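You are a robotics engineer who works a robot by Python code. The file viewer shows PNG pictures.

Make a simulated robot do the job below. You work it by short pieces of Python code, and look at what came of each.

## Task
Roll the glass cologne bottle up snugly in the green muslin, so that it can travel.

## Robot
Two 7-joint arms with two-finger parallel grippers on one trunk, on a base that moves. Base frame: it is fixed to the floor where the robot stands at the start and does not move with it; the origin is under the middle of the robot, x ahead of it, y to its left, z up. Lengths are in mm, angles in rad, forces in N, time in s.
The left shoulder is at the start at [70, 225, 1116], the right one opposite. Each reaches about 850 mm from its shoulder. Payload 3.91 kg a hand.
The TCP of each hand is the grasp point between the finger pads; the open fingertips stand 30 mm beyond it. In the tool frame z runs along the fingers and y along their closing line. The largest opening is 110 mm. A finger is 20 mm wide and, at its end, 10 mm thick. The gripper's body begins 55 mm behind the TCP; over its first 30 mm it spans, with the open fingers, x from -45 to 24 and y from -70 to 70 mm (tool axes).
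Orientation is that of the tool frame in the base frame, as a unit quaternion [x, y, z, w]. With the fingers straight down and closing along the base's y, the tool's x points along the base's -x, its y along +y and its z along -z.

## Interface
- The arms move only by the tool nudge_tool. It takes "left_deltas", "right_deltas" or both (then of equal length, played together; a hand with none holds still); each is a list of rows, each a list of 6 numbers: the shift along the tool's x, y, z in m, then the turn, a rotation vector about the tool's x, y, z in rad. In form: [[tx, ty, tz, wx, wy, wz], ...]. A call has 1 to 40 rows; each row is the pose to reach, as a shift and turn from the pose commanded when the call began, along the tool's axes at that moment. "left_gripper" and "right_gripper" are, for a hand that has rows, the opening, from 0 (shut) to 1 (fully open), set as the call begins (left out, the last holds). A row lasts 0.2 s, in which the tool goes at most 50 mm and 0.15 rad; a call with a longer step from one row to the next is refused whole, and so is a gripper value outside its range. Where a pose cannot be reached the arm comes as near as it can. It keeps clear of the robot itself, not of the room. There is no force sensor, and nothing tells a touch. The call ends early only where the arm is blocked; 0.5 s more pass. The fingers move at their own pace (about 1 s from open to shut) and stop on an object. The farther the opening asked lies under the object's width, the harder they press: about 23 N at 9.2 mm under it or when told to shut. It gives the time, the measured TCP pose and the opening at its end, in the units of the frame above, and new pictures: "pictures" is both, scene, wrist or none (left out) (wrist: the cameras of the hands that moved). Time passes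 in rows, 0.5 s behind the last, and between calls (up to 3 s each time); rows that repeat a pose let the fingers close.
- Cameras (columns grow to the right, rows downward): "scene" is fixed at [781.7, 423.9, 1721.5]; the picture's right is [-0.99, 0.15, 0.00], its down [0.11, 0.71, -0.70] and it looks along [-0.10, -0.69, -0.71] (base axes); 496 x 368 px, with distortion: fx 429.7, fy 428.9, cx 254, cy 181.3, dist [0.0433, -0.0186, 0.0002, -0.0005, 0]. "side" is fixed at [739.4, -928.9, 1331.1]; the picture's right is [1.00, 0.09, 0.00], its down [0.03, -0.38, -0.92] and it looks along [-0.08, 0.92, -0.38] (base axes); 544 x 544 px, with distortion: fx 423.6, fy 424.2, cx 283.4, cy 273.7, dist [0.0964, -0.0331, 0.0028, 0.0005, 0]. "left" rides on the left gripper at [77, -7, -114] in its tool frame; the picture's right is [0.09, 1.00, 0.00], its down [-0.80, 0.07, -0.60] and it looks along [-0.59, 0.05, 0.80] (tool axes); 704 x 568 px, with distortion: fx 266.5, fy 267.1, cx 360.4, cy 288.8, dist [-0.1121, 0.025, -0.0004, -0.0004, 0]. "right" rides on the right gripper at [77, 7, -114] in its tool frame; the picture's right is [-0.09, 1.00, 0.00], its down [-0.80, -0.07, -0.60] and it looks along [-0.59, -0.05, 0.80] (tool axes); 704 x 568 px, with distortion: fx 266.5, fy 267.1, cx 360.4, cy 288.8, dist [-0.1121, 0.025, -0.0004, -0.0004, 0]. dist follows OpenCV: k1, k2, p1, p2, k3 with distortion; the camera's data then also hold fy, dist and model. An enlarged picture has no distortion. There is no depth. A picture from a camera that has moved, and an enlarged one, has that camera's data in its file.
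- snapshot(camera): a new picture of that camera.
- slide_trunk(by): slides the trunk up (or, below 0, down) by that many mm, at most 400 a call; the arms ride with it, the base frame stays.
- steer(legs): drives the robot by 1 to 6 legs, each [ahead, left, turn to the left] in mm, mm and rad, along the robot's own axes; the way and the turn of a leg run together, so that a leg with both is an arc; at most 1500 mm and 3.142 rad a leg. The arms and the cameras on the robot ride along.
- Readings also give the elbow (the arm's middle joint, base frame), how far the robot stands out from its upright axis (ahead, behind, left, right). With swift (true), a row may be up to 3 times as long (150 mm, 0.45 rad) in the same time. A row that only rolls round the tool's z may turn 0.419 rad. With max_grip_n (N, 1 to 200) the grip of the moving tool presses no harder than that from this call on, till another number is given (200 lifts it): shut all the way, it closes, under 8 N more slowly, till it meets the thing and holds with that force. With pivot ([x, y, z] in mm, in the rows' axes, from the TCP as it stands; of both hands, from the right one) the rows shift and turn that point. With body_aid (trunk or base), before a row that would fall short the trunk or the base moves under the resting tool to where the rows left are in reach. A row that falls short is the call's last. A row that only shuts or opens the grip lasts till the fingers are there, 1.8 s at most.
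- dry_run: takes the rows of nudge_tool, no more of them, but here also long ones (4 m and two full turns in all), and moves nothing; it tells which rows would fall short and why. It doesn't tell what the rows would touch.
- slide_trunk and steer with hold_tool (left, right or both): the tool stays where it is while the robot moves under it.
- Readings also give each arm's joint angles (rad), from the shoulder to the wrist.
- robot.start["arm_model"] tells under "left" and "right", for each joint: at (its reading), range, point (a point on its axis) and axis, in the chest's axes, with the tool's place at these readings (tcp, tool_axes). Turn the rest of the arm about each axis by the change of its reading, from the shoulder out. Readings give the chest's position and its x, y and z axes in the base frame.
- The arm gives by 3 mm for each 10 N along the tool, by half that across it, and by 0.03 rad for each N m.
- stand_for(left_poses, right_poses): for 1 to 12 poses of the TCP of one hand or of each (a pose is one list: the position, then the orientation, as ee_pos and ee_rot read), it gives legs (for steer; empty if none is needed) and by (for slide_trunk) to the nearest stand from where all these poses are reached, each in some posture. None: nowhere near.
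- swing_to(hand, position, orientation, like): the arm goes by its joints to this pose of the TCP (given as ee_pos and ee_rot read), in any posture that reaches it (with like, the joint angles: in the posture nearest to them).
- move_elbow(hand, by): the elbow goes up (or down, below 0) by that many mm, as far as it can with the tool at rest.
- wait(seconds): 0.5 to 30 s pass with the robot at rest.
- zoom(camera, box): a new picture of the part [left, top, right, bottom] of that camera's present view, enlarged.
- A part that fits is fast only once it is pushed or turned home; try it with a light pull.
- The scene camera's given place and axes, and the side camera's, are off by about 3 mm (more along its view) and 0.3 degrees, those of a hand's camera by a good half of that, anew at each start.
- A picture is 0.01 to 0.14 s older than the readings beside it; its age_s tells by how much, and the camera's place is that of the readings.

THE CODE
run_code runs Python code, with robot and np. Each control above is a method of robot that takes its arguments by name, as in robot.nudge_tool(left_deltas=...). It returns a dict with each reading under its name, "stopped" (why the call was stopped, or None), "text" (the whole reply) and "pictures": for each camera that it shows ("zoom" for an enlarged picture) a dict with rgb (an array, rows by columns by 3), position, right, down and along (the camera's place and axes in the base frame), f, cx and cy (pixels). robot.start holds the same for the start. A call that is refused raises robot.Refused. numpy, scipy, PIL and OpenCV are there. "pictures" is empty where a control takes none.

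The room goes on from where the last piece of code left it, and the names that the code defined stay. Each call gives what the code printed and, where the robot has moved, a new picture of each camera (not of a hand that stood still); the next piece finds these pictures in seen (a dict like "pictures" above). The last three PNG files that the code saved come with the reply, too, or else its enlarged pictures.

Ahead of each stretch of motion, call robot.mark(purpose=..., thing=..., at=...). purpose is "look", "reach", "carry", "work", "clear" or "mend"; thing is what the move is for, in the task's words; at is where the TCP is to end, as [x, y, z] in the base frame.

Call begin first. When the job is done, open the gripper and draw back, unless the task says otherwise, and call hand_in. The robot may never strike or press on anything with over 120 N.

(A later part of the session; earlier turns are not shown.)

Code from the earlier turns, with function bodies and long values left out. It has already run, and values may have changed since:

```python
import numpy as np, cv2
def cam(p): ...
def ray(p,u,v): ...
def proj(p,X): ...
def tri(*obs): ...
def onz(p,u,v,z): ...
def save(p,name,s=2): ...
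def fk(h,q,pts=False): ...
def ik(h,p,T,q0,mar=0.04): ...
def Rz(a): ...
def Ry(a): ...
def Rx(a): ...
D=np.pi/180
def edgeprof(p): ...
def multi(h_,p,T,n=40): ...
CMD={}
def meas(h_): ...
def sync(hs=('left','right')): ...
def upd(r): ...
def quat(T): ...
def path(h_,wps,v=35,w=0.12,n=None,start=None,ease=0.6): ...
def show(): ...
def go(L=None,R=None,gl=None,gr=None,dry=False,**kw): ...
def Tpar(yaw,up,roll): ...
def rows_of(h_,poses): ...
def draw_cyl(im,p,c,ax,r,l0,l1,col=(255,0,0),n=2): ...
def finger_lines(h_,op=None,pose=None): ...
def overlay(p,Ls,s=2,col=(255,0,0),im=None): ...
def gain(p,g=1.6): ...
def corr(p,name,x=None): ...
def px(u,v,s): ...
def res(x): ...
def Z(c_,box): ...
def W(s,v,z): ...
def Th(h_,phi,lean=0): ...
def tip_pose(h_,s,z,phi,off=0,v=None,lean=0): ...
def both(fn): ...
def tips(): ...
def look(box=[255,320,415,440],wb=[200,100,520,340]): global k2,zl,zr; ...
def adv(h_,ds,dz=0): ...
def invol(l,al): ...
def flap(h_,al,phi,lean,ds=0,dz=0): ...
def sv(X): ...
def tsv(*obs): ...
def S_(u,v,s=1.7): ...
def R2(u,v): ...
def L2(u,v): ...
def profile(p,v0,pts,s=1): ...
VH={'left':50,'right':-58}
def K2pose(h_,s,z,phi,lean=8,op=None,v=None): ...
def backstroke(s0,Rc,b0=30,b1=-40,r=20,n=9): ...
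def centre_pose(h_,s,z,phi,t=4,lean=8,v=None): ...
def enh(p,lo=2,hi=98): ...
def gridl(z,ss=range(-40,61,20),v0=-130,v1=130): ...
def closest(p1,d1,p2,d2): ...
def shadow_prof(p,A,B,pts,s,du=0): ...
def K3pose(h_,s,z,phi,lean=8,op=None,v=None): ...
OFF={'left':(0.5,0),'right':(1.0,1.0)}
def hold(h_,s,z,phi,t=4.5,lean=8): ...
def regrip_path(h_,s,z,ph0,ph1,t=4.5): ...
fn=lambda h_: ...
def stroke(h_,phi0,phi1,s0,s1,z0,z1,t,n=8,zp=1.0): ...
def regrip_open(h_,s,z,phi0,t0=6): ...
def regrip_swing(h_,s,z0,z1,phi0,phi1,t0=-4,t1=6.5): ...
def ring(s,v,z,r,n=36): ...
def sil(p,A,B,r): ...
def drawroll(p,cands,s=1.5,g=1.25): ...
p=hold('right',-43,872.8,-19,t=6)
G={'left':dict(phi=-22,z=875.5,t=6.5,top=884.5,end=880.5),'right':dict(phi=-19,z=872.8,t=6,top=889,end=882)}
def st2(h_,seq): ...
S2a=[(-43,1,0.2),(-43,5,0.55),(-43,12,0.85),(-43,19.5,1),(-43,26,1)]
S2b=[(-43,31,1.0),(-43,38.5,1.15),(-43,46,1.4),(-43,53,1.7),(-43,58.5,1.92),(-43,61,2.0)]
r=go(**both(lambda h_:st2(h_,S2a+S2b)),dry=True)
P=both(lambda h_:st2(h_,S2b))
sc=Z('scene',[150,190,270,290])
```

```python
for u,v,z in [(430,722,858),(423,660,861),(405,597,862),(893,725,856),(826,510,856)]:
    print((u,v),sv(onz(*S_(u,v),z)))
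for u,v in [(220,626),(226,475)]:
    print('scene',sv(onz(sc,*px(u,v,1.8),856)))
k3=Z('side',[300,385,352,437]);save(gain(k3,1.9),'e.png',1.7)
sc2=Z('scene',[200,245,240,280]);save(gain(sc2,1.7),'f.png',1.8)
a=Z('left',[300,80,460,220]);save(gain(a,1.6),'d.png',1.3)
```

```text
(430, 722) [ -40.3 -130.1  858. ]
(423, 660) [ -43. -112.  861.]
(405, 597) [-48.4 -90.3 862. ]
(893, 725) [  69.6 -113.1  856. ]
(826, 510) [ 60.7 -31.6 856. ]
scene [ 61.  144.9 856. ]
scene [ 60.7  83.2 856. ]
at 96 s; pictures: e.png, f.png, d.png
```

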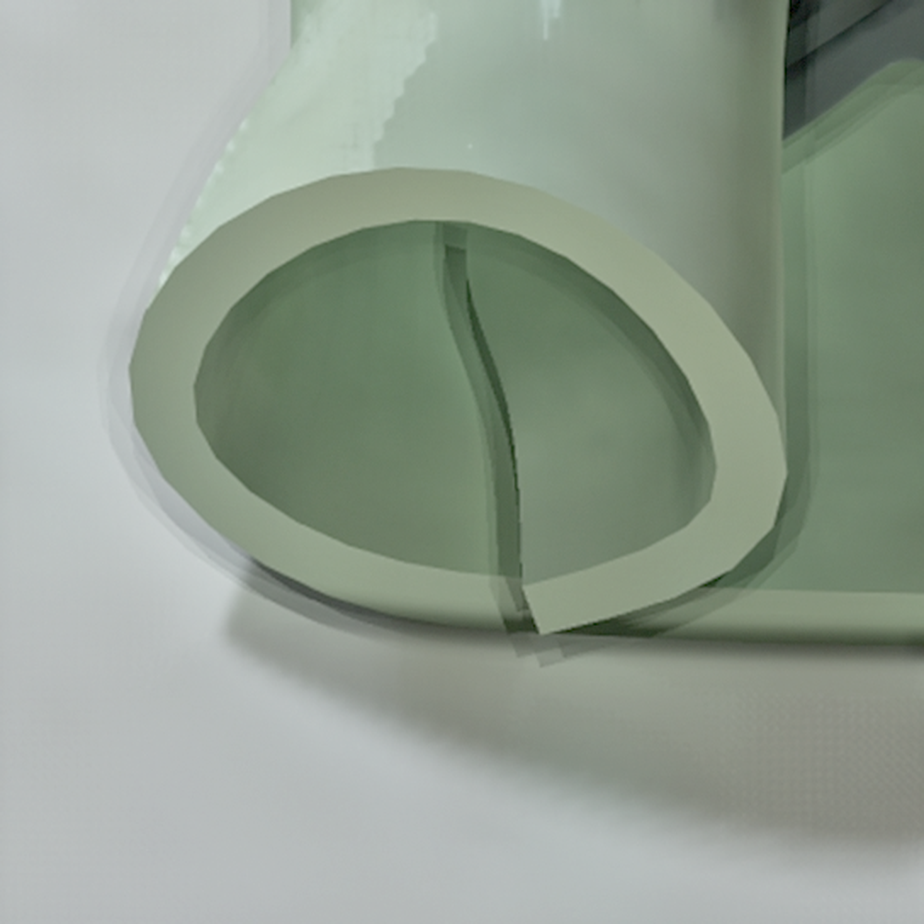

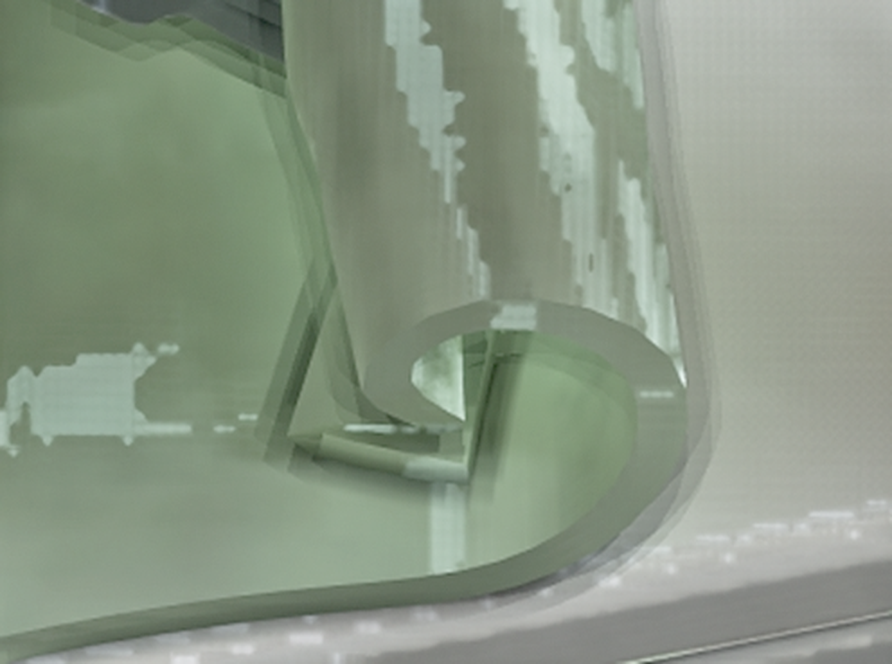

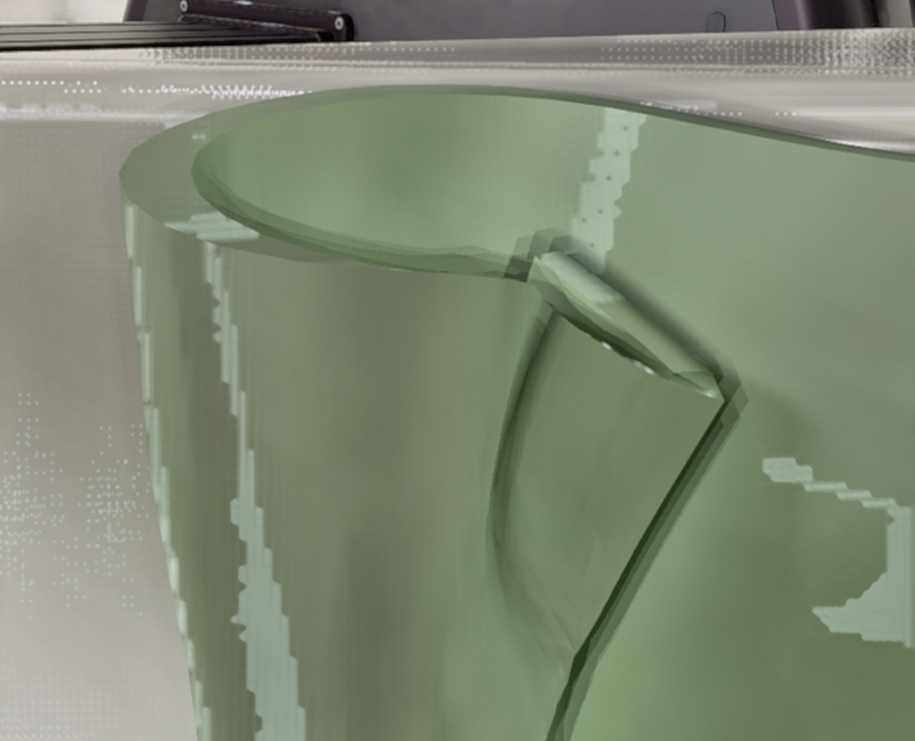

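```python
def tp(h_,s,z,phi=0,v=None): return tip_pose(h_,s+OFF[h_][0],z+OFF[h_][1],phi,lean=8,v=v)
def let_go_rows(h_,s,z,phi,t):
    m=np.array([s-t*np.sin(phi*D),z-t*np.cos(phi*D)])
    wp=[(0,1,0),(0,2,0),(0.3,2.4,0),(4,7,3),(8.5,15.5,10),(9,25.5,17.5),(4.5,33,25),(-3,35,32)]
    return [hold(h_,s,z+1,phi,t=t)]+[tp(h_,m[0]+a,m[1]+b,phi-c,v=VH[h_]) for a,b,c in wp[1:]]
def land_rows(h_,s,z,phi0):
    return [tp(h_,s+12,910,phi0*0.4),tp(h_,s+4,908,0),tp(h_,s+0.5,904,0),tp(h_,s,z+4,0),tp(h_,s,z,0)]
A=let_go_rows('left',-43,880.5,39,6.5);B=land_rows('left',-70,894.5,7)
print([np.round(sv(p[0]+30*p[1][:,2]),1) for p in [CMD['left']]+A+B])
r=go(L=A+B,dry=True)
if 'every row' in r['text']:
    robot.mark(purpose='reach',thing='roll of green muslin with the cologne bottle',at=[float(x) for x in B[-1][0]])
    go(L=A,gl=50)
    go(L=B,gl=18)
    tips()
    look([265,320,405,440])
    sc=Z('scene',[150,190,270,290]);save(sc,'f.png',1.8)
```

```text
[array([-46.6,  49.1, 875.5]), array([-46.6,  49.1, 876.5]), array([-46.6,  50. , 877.4]), array([-46.3,  50. , 877.8]), array([-42.6,  50. , 882.4]), array([-38.1,  50. , 890.9]), array([-37.6,  50. , 900.9]), array([-42.1,  50. , 908.4]), array([-49.6,  50. , 910.4]), array([-57.5,  50. , 910. ]), array([-65.5,  50. , 908. ]), array([-69.,  50., 904.]), array([-69.5,  50. , 898.5]), array([-69.5,  50. , 894.5])]
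every row is in reach
left [ 767.6 -207.6  939.7] err [-1.3 -3.1 -0.2] [ 0.006 -0.001 -0.   ] open 50.2 q [ 2.16  0.36 -2.05  1.74 -1.11  0.64  1.36] elb [627.6, 67.1, 1268.3]
right [ 781.5 -321.3  899. ] err [-1.2 -0.4 -1.7] [-0.008 -0.003 -0.007] open 37.1 q [ 2.    0.01 -2.5   1.18 -1.2   1.45  0.99] elb [663.3, -463.1, 1226.3]
t 97.8 chest [317.4, -247.5, 1116.6] stopped None
left [ 743.9 -206.   923.7] err [-1.5 -2.7 -0.5] [0.005 0.001 0.001] open 18.0 q [ 2.15  0.44 -2.01  1.94 -1.07  0.44  1.48] elb [621.9, 85.9, 1264.3]
right [ 781.6 -321.2  898.9] err [-1.1 -0.3 -1.8] [-0.005 -0.004 -0.006] open 37.1 q [ 2.    0.01 -2.5   1.18 -1.2   1.45  1.  ] elb [663.3, -463.1, 1226.3]
t 99.1 chest [317.7, -247.5, 1116.6] stopped None
left rear pad tip s,v,z [-79.9  47.3 894. ] front [-61.9  47.3 894. ]
right rear pad tip s,v,z [-60.8 -57.4 889.1] front [-33.1 -57.6 864.4]
at 99 s; pictures: scene, left, side, d.png, e.png, f.png
```

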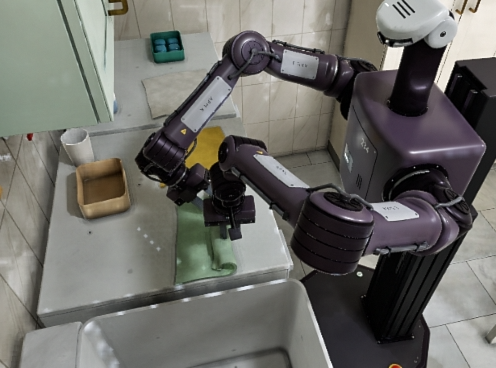

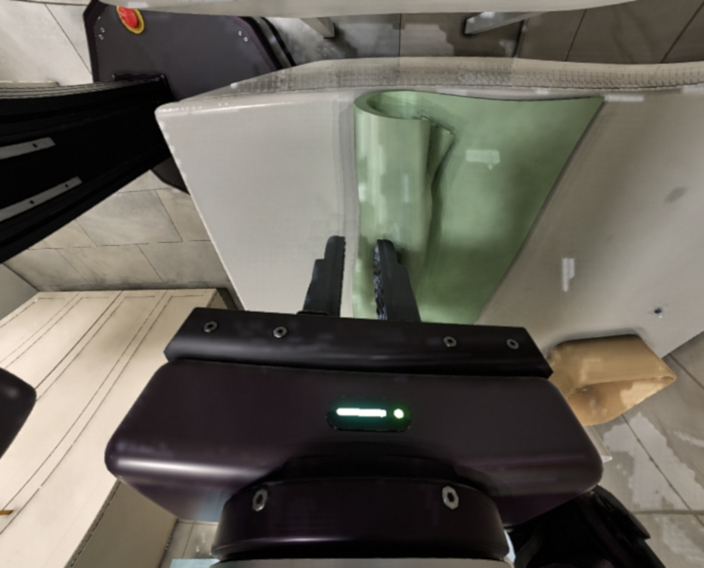

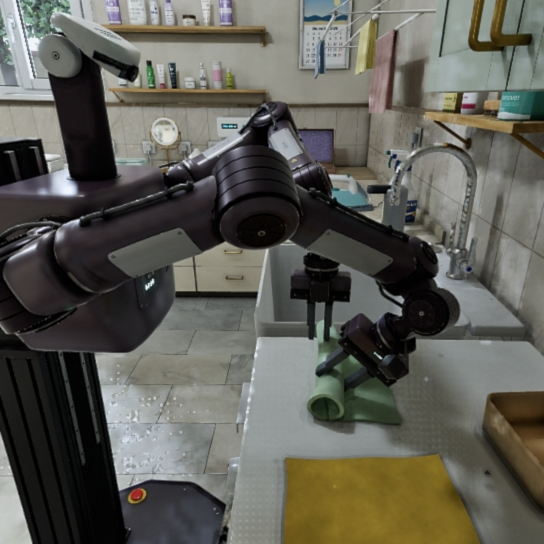

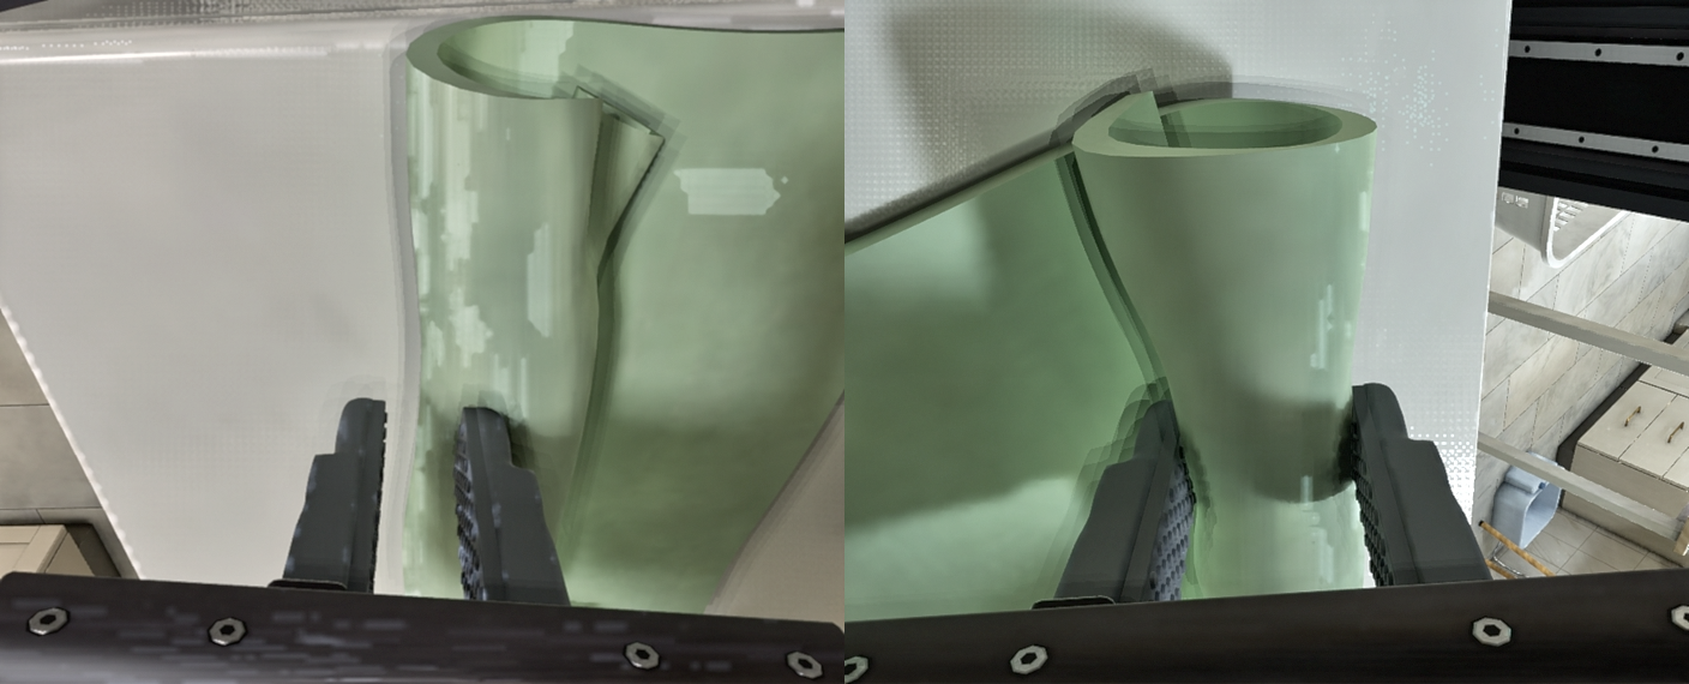

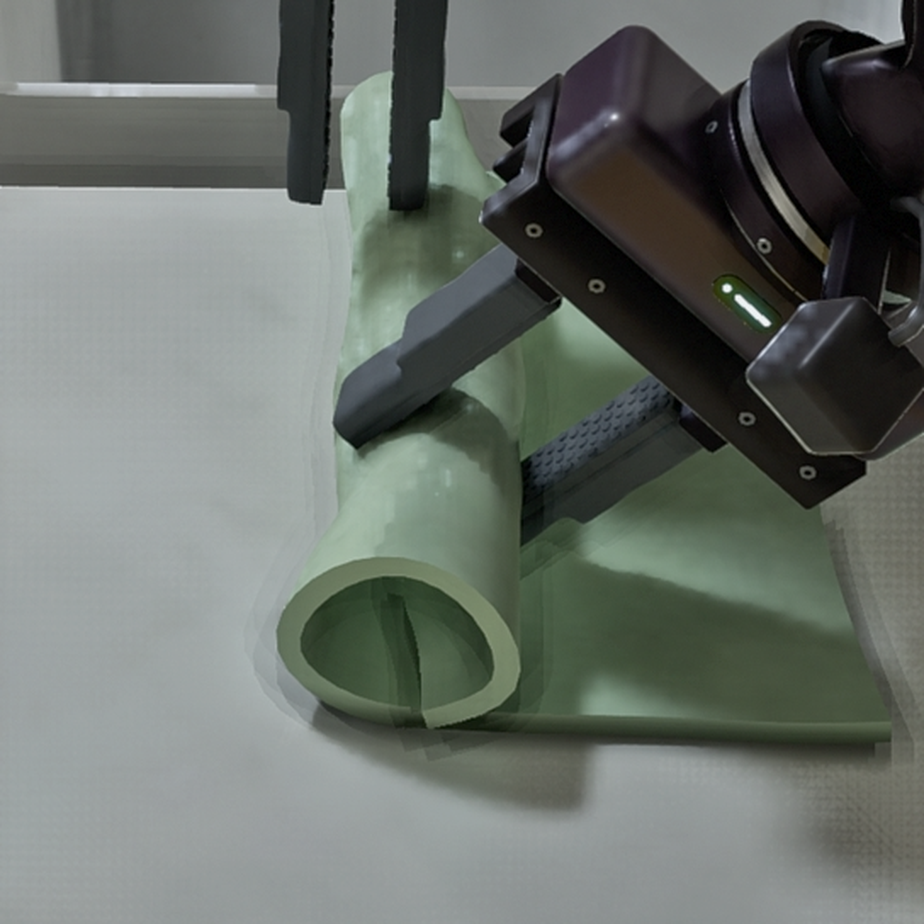

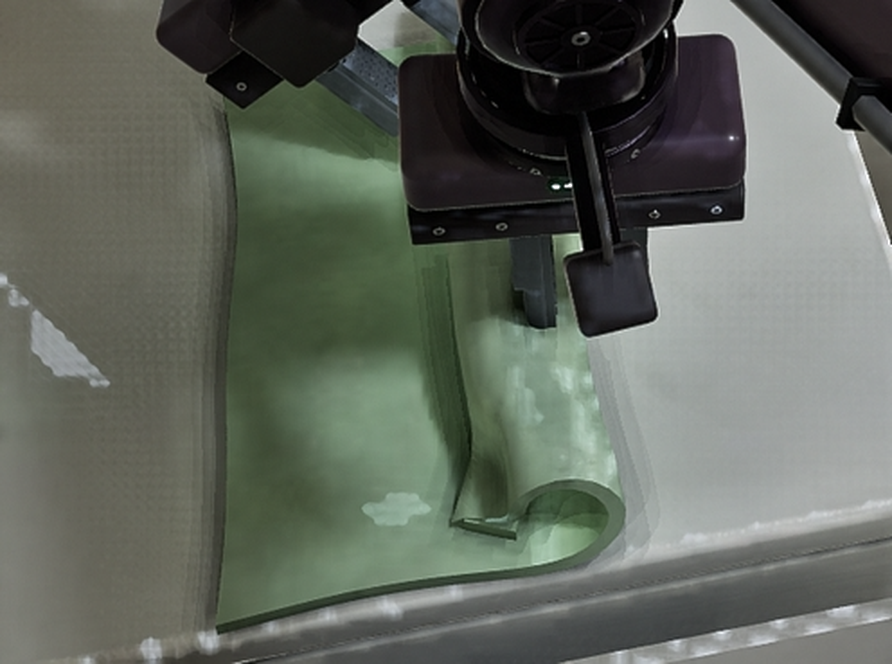

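```python
k3=Z('side',[305,325,350,370]);save(gain(k3,1.6),'e.png',1.7)
a=Z('left',[340,200,450,300]);save(gain(a,1.6),'d.png',1.3)
sc2=Z('scene',[205,222,240,255]);save(gain(sc2,1.6),'f.png',1.8)
for u,v in [(352,270),(338,400),(345,200)]:
    print(sv(onz(*S_(u,v),877)))
for u,v in [(588,360),(452,330),(463,400)]:
    print(sv(onz(sc,*px(u,v,1.8),875)))
```

```text
[-70.8  34.1 877. ]
[-70.2 -30.2 877. ]
[-75.5  72.4 877. ]
[-71.3  59.3 875. ]
[-22.6  41.1 875. ]
[-25.7  72.5 875. ]
at 99 s; pictures: e.png, d.png, f.png
```

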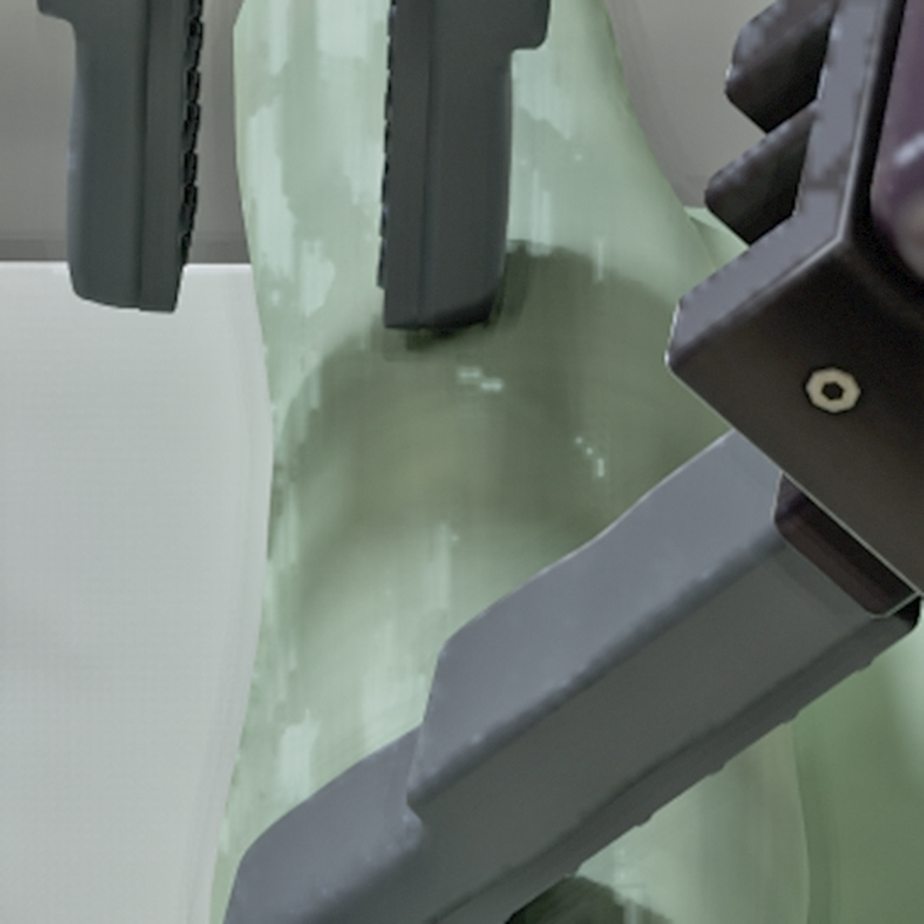

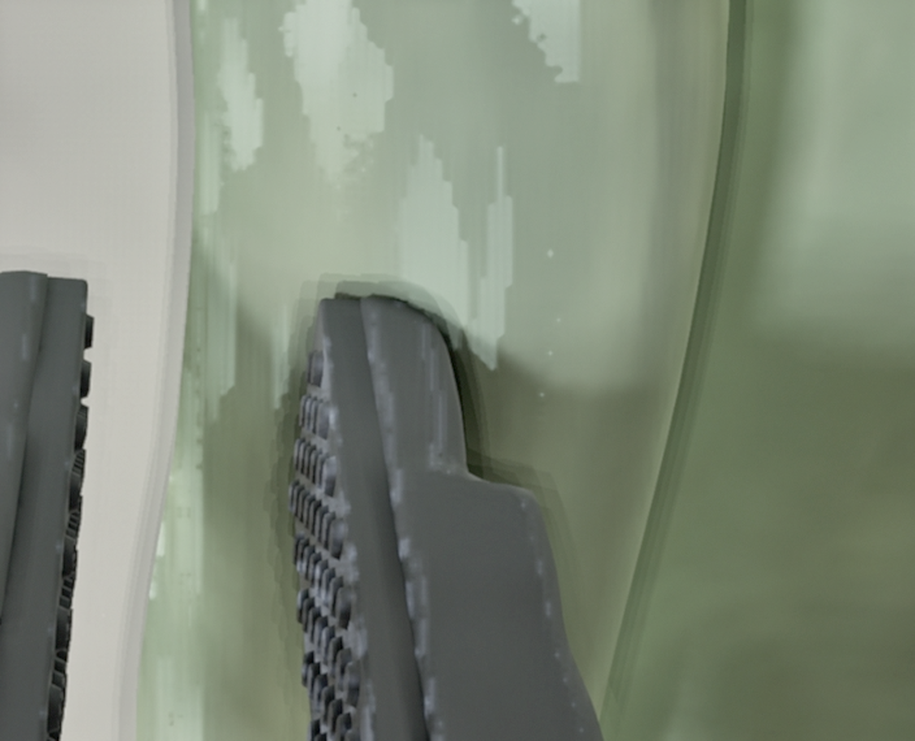

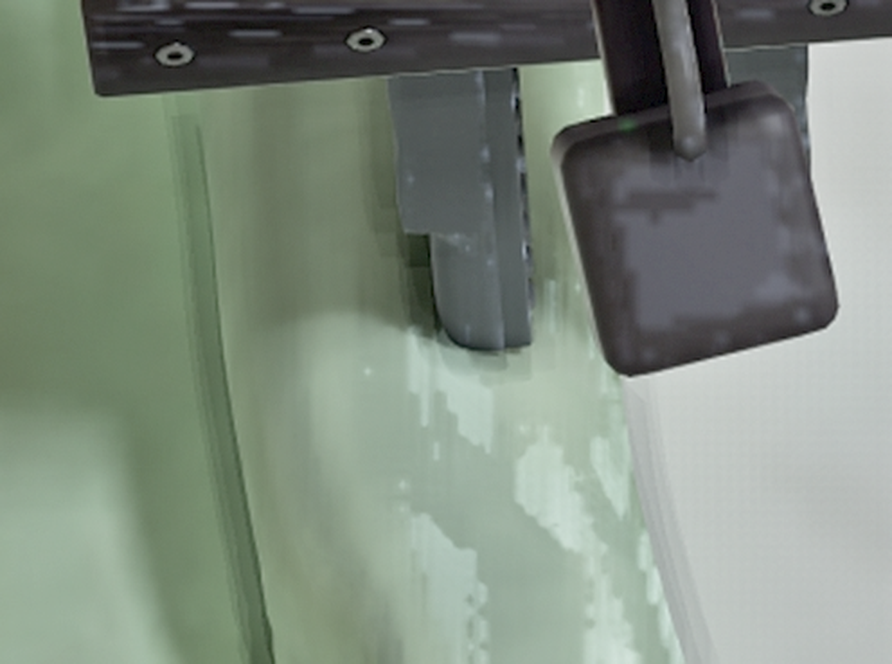

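```python
A=let_go_rows('right',-43,882,42,6);B=land_rows('right',-67,894,10)
LA=[tp('left',-69.5,891.5)]*len(A)
r=go(R=A+B,dry=True)
if 'every row' in r['text']:
    robot.mark(purpose='reach',thing='roll of green muslin with the cologne bottle',at=[float(x) for x in B[-1][0]])
    go(L=LA,R=A,gr=50)
    go(R=B,gr=18)
    tips()
    look([265,320,405,440])
    sc=Z('scene',[150,190,270,290]);save(sc,'f.png',1.8)
```

```text
every row is in reach
left [ 744.6 -204.1  921.7] err [-1.3 -0.8  0.5] [0.005 0.001 0.001] open 18.0 q [ 2.15  0.43 -2.02  1.93 -1.06  0.43  1.47] elb [623.7, 89.5, 1263.0]
right [ 764.3 -320.9  942. ] err [-0.7 -0.1 -0.8] [-0.007 -0.002 -0.002] open 50.2 q [ 2.14  0.45 -2.04  1.76 -1.17  0.66  1.38] elb [621.2, -586.0, 1256.0]
t 101.2 chest [317.0, -247.6, 1116.6] stopped None
left [ 744.5 -204.4  921.8] err [-1.4 -1.1  0.6] [0.005 0.001 0.001] open 18.0 q [ 2.15  0.43 -2.02  1.93 -1.06  0.43  1.47] elb [623.3, 88.9, 1261.0]
right [ 739.6 -320.4  923.4] err [-3.2 -0.8 -1.3] [-0.001 -0.002 -0.004] open 18.3 q [ 2.16  0.54 -2.02  2.   -1.1   0.41  1.53] elb [610.6, -607.2, 1258.6]
t 102.7 chest [316.9, -248.0, 1115.2] stopped None
left rear pad tip s,v,z [-79.4  49.  892.1] front [-61.4  49.  892.1]
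right rear pad tip s,v,z [-78.3 -58.9 893.7] front [-60.  -59.  893.7]
at 103 s; pictures: scene, right, left, side, d.png, e.png, f.png
```

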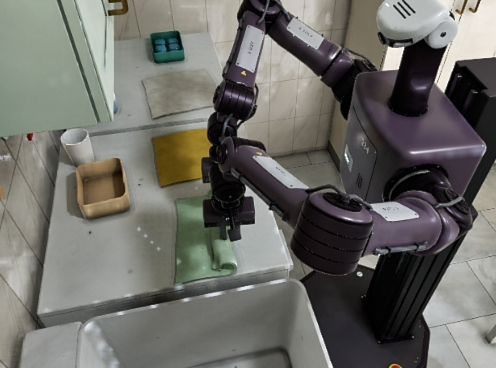

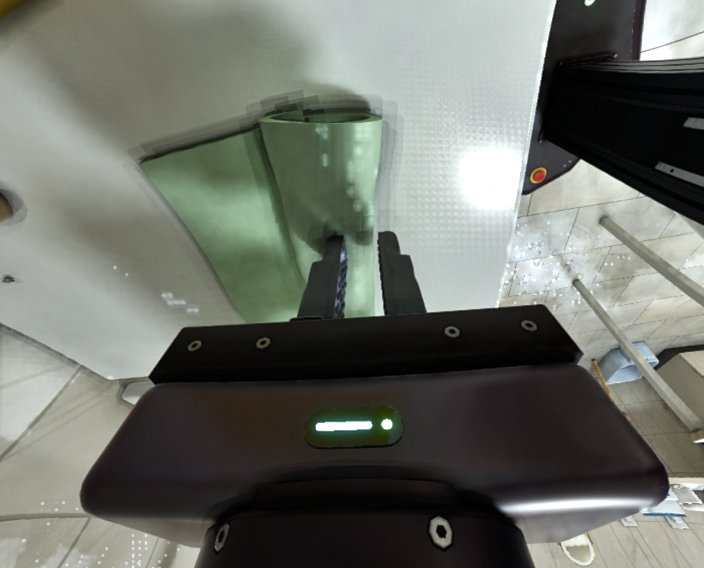

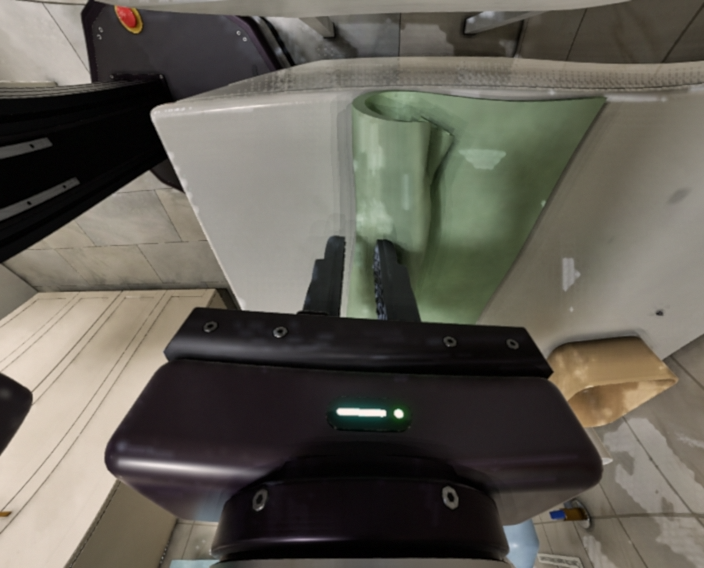

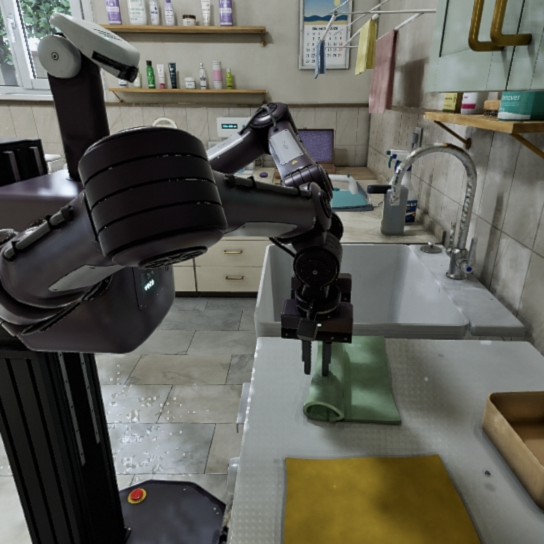

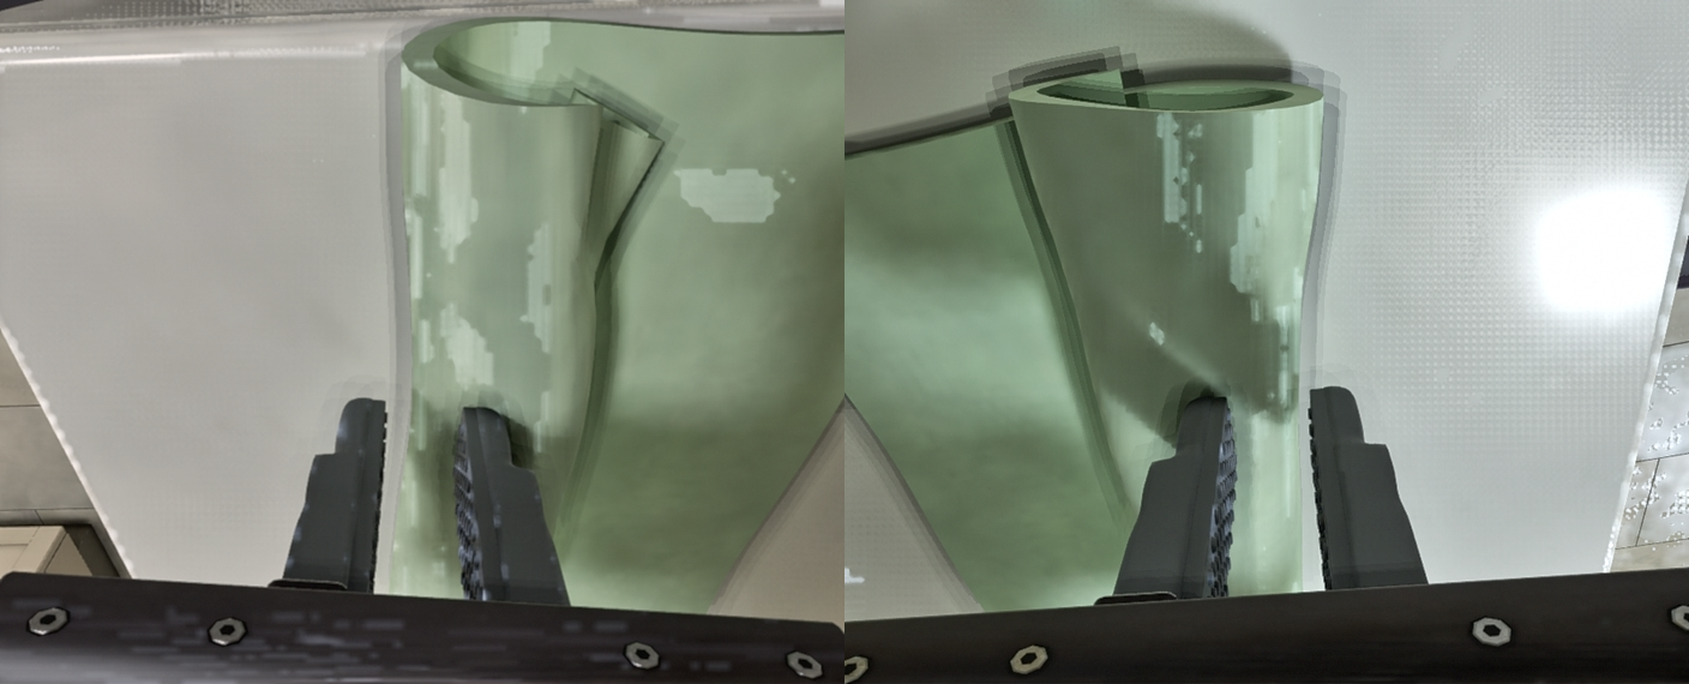

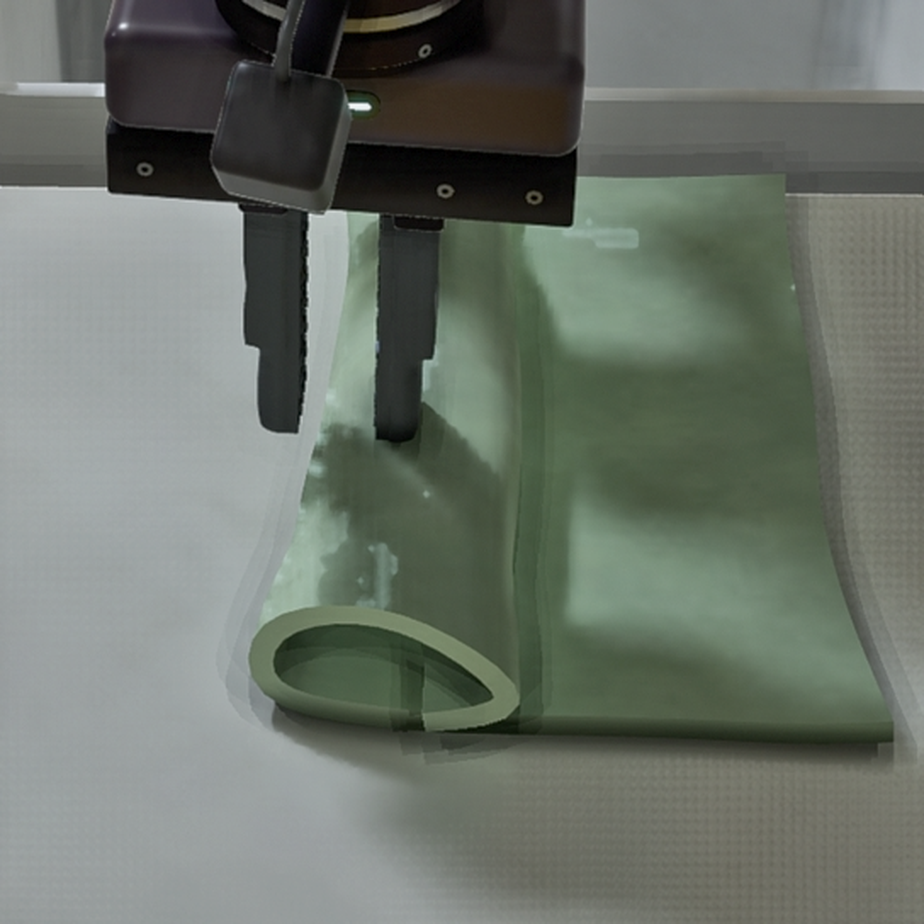

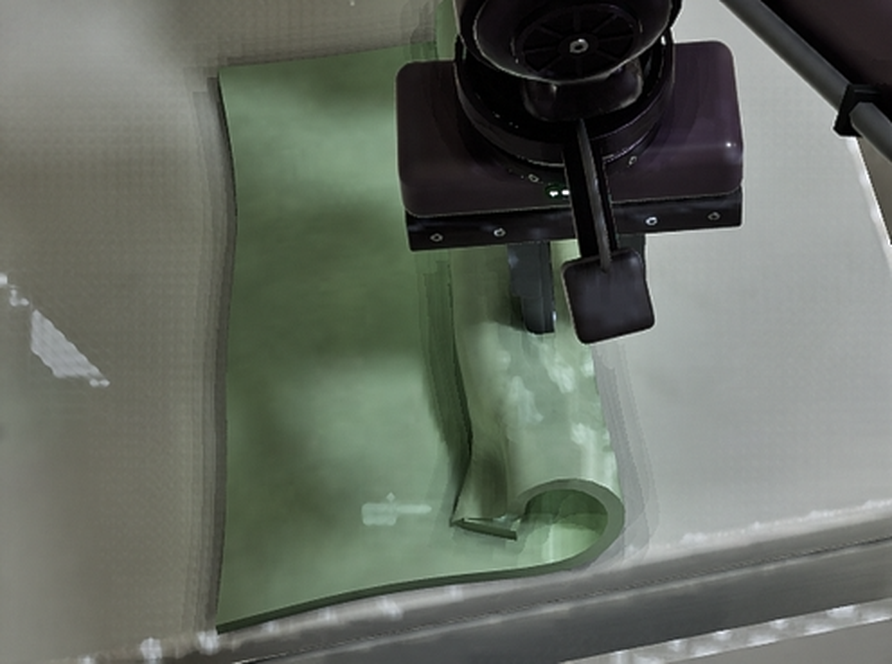

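```python
def rack(h_,seq,s0,z0): return [tp(h_,s0+d,z0+dz) for d,dz in seq]
seq=[(1,0),(7,0),(16,0),(26,0),(36,-0.8),(44,-1.6),(48,-2)]
P=dict(L=rack('left',seq,-69.5,890.5),R=rack('right',seq,-67.5,890.5))
r=go(**P,dry=True)
if 'every row' in r['text']:
    robot.mark(purpose='work',thing='roll of green muslin with the cologne bottle',at=[float(x) for x in P['R'][-1][0]])
    go(**P)
    tips()
    look([275,320,415,440])
    sc=Z('scene',[150,190,270,290]);save(sc,'f.png',1.8)
```

```text
every row is in reach
left [ 792.5 -207.4  919.4] err [-1.4 -1.6  1.2] [ 0.004 -0.001  0.001] open 18.0 q [ 2.12  0.36 -2.07  1.74 -1.05  0.49  1.36] elb [636.6, 69.0, 1257.6]
right [ 789.9 -320.6  920.4] err [-0.4  1.5  1.2] [ 0.001  0.003 -0.004] open 17.9 q [ 2.12  0.47 -2.06  1.8  -1.1   0.45  1.4 ] elb [622.9, -589.6, 1251.9]
t 104.7 chest [317.0, -246.6, 1116.5] stopped None
left rear pad tip s,v,z [-31.3  48.4 889.7] front [-13.3  48.5 889.7]
right rear pad tip s,v,z [-28.  -56.4 890.7] front [-10.1 -56.5 890.7]
at 105 s; pictures: scene, right, left, side, d.png, e.png, f.png
```

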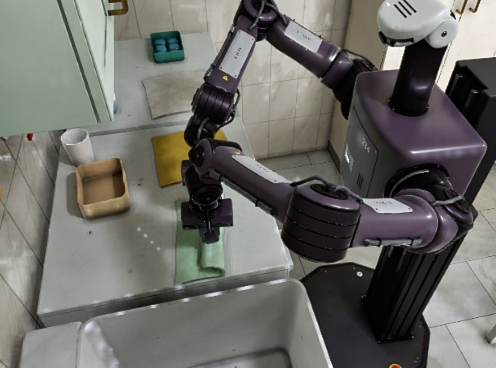

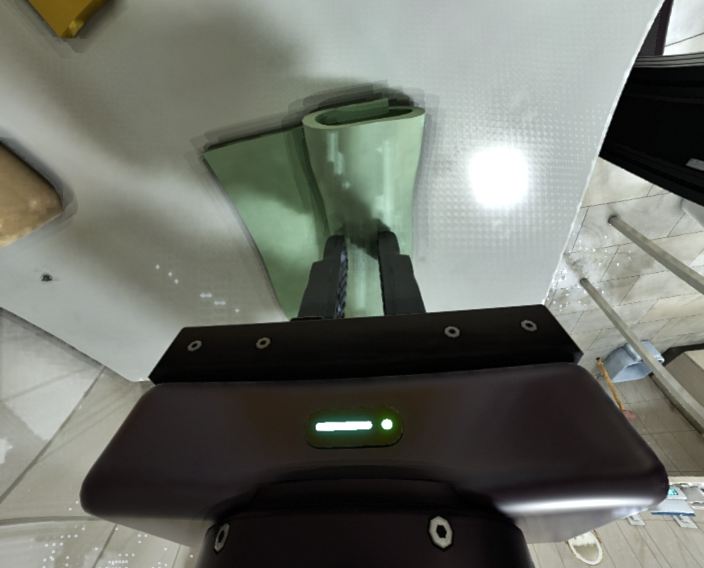

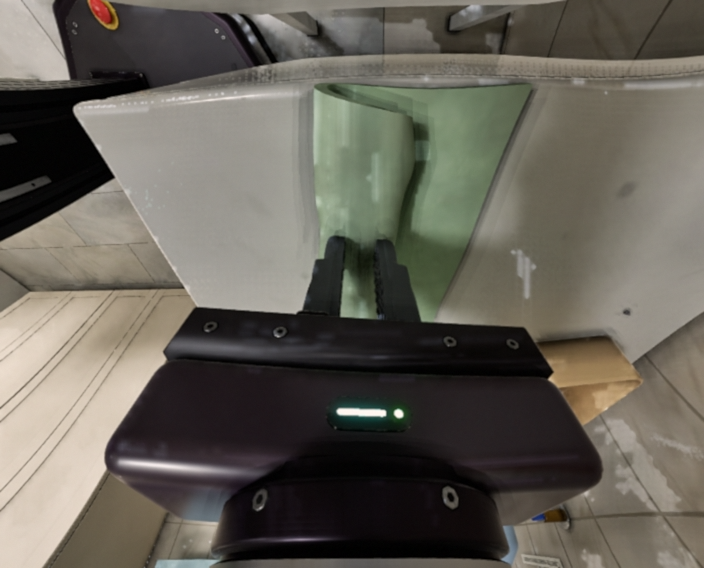

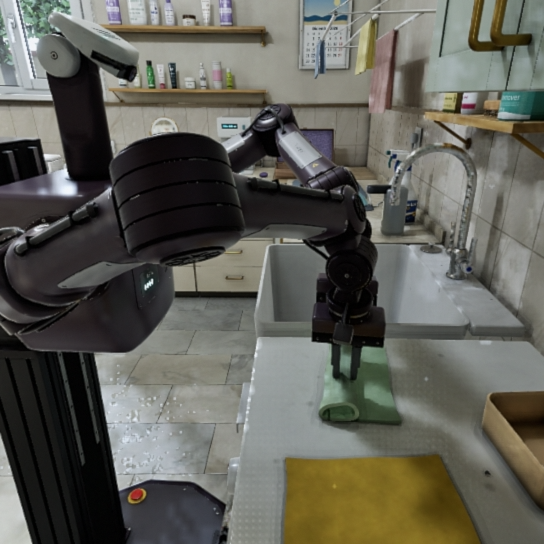

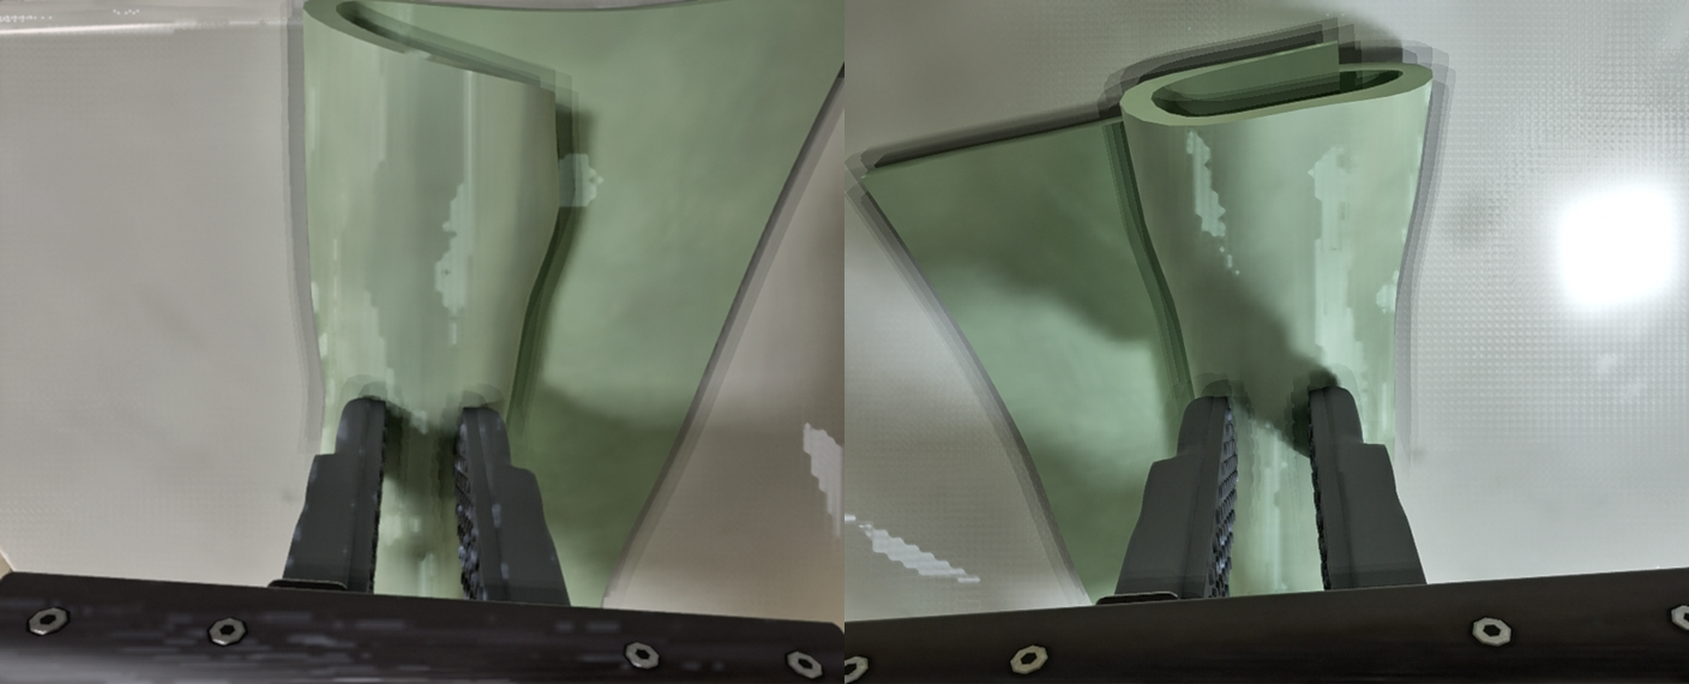

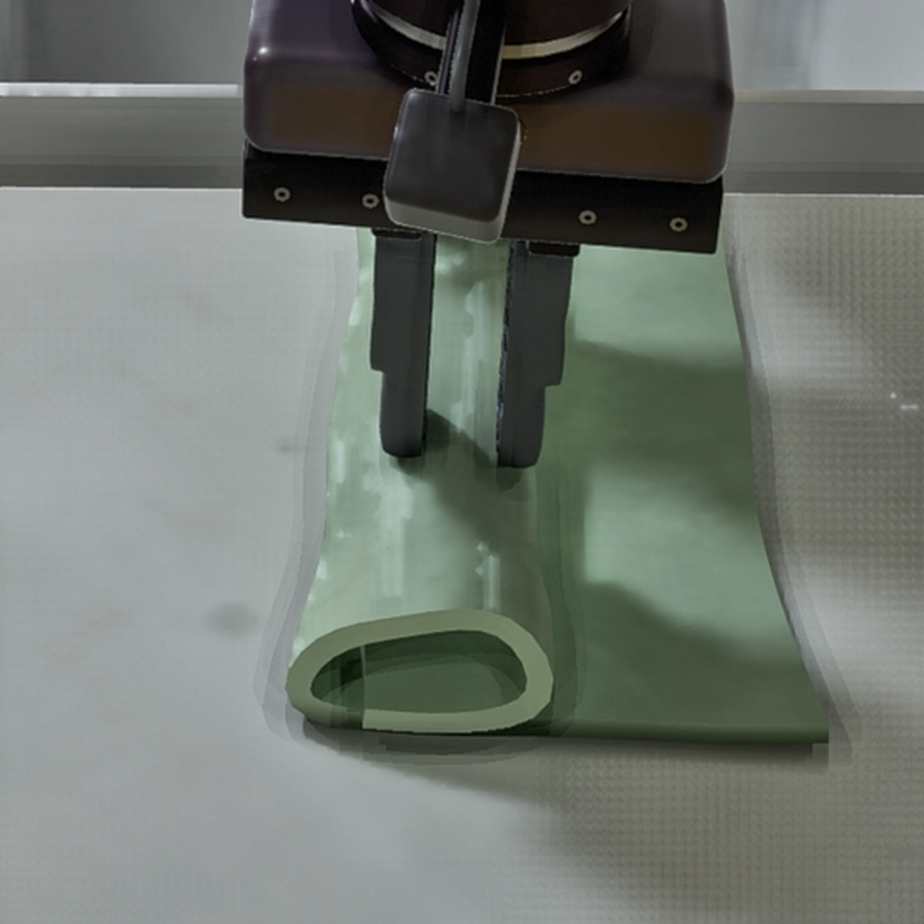

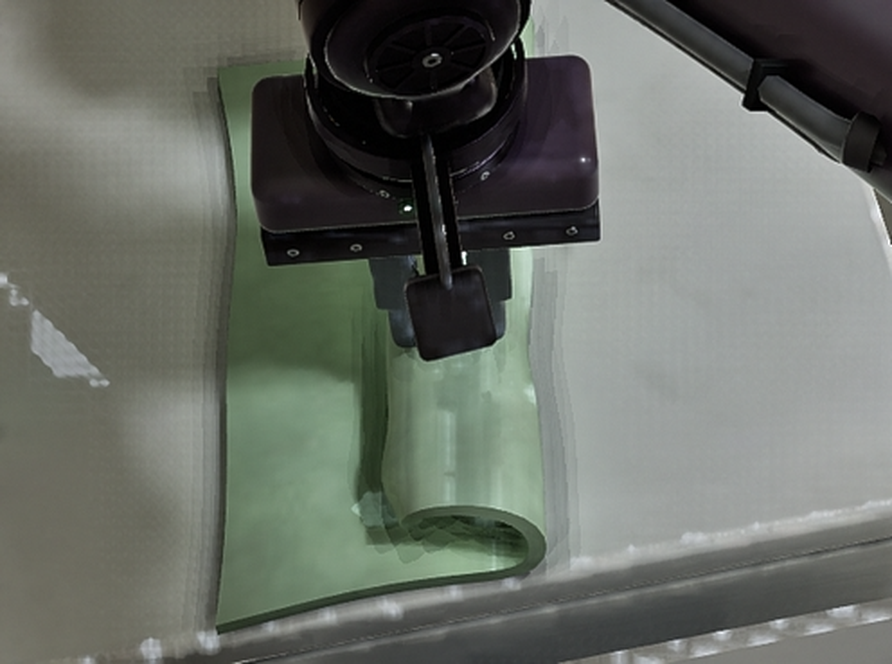

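```python
seq=[(52,-1.5),(60,-0.3),(70,0.5),(80,1),(89,0.8),(95,0),(98,-0.5)]
P=dict(L=rack('left',[(d,dz+0.025*(d-48)) for d,dz in seq],-69.5,890.5),R=rack('right',seq,-67.5,890.5))
r=go(**P,dry=True)
if 'every row' in r['text']:
    robot.mark(purpose='work',thing='roll of green muslin with the cologne bottle',at=[float(x) for x in P['R'][-1][0]])
    go(**P)
    tips()
    look([285,320,425,440])
    sc=Z('scene',[150,190,270,290]);save(sc,'f.png',1.8)
```

```text
every row is in reach
left [ 842.2 -209.8  923. ] err [-1.6 -1.4  2. ] [0.005 0.001 0.001] open 18.0 q [ 2.09  0.27 -2.11  1.52 -1.06  0.56  1.24] elb [643.9, 42.4, 1254.9]
right [ 838.1 -325.3  920.3] err [-2.1 -0.6 -0.4] [ 0.001  0.003 -0.004] open 17.9 q [ 2.1   0.39 -2.11  1.6  -1.08  0.52  1.28] elb [637.8, -567.8, 1251.7]
t 106.6 chest [317.2, -248.2, 1116.5] stopped None
left rear pad tip s,v,z [ 18.5  48.7 893.3] front [ 36.5  48.7 893.3]
right rear pad tip s,v,z [ 20.4 -58.6 890.6] front [ 38.3 -58.7 890.6]
at 107 s; pictures: scene, right, left, side, d.png, e.png, f.png
```

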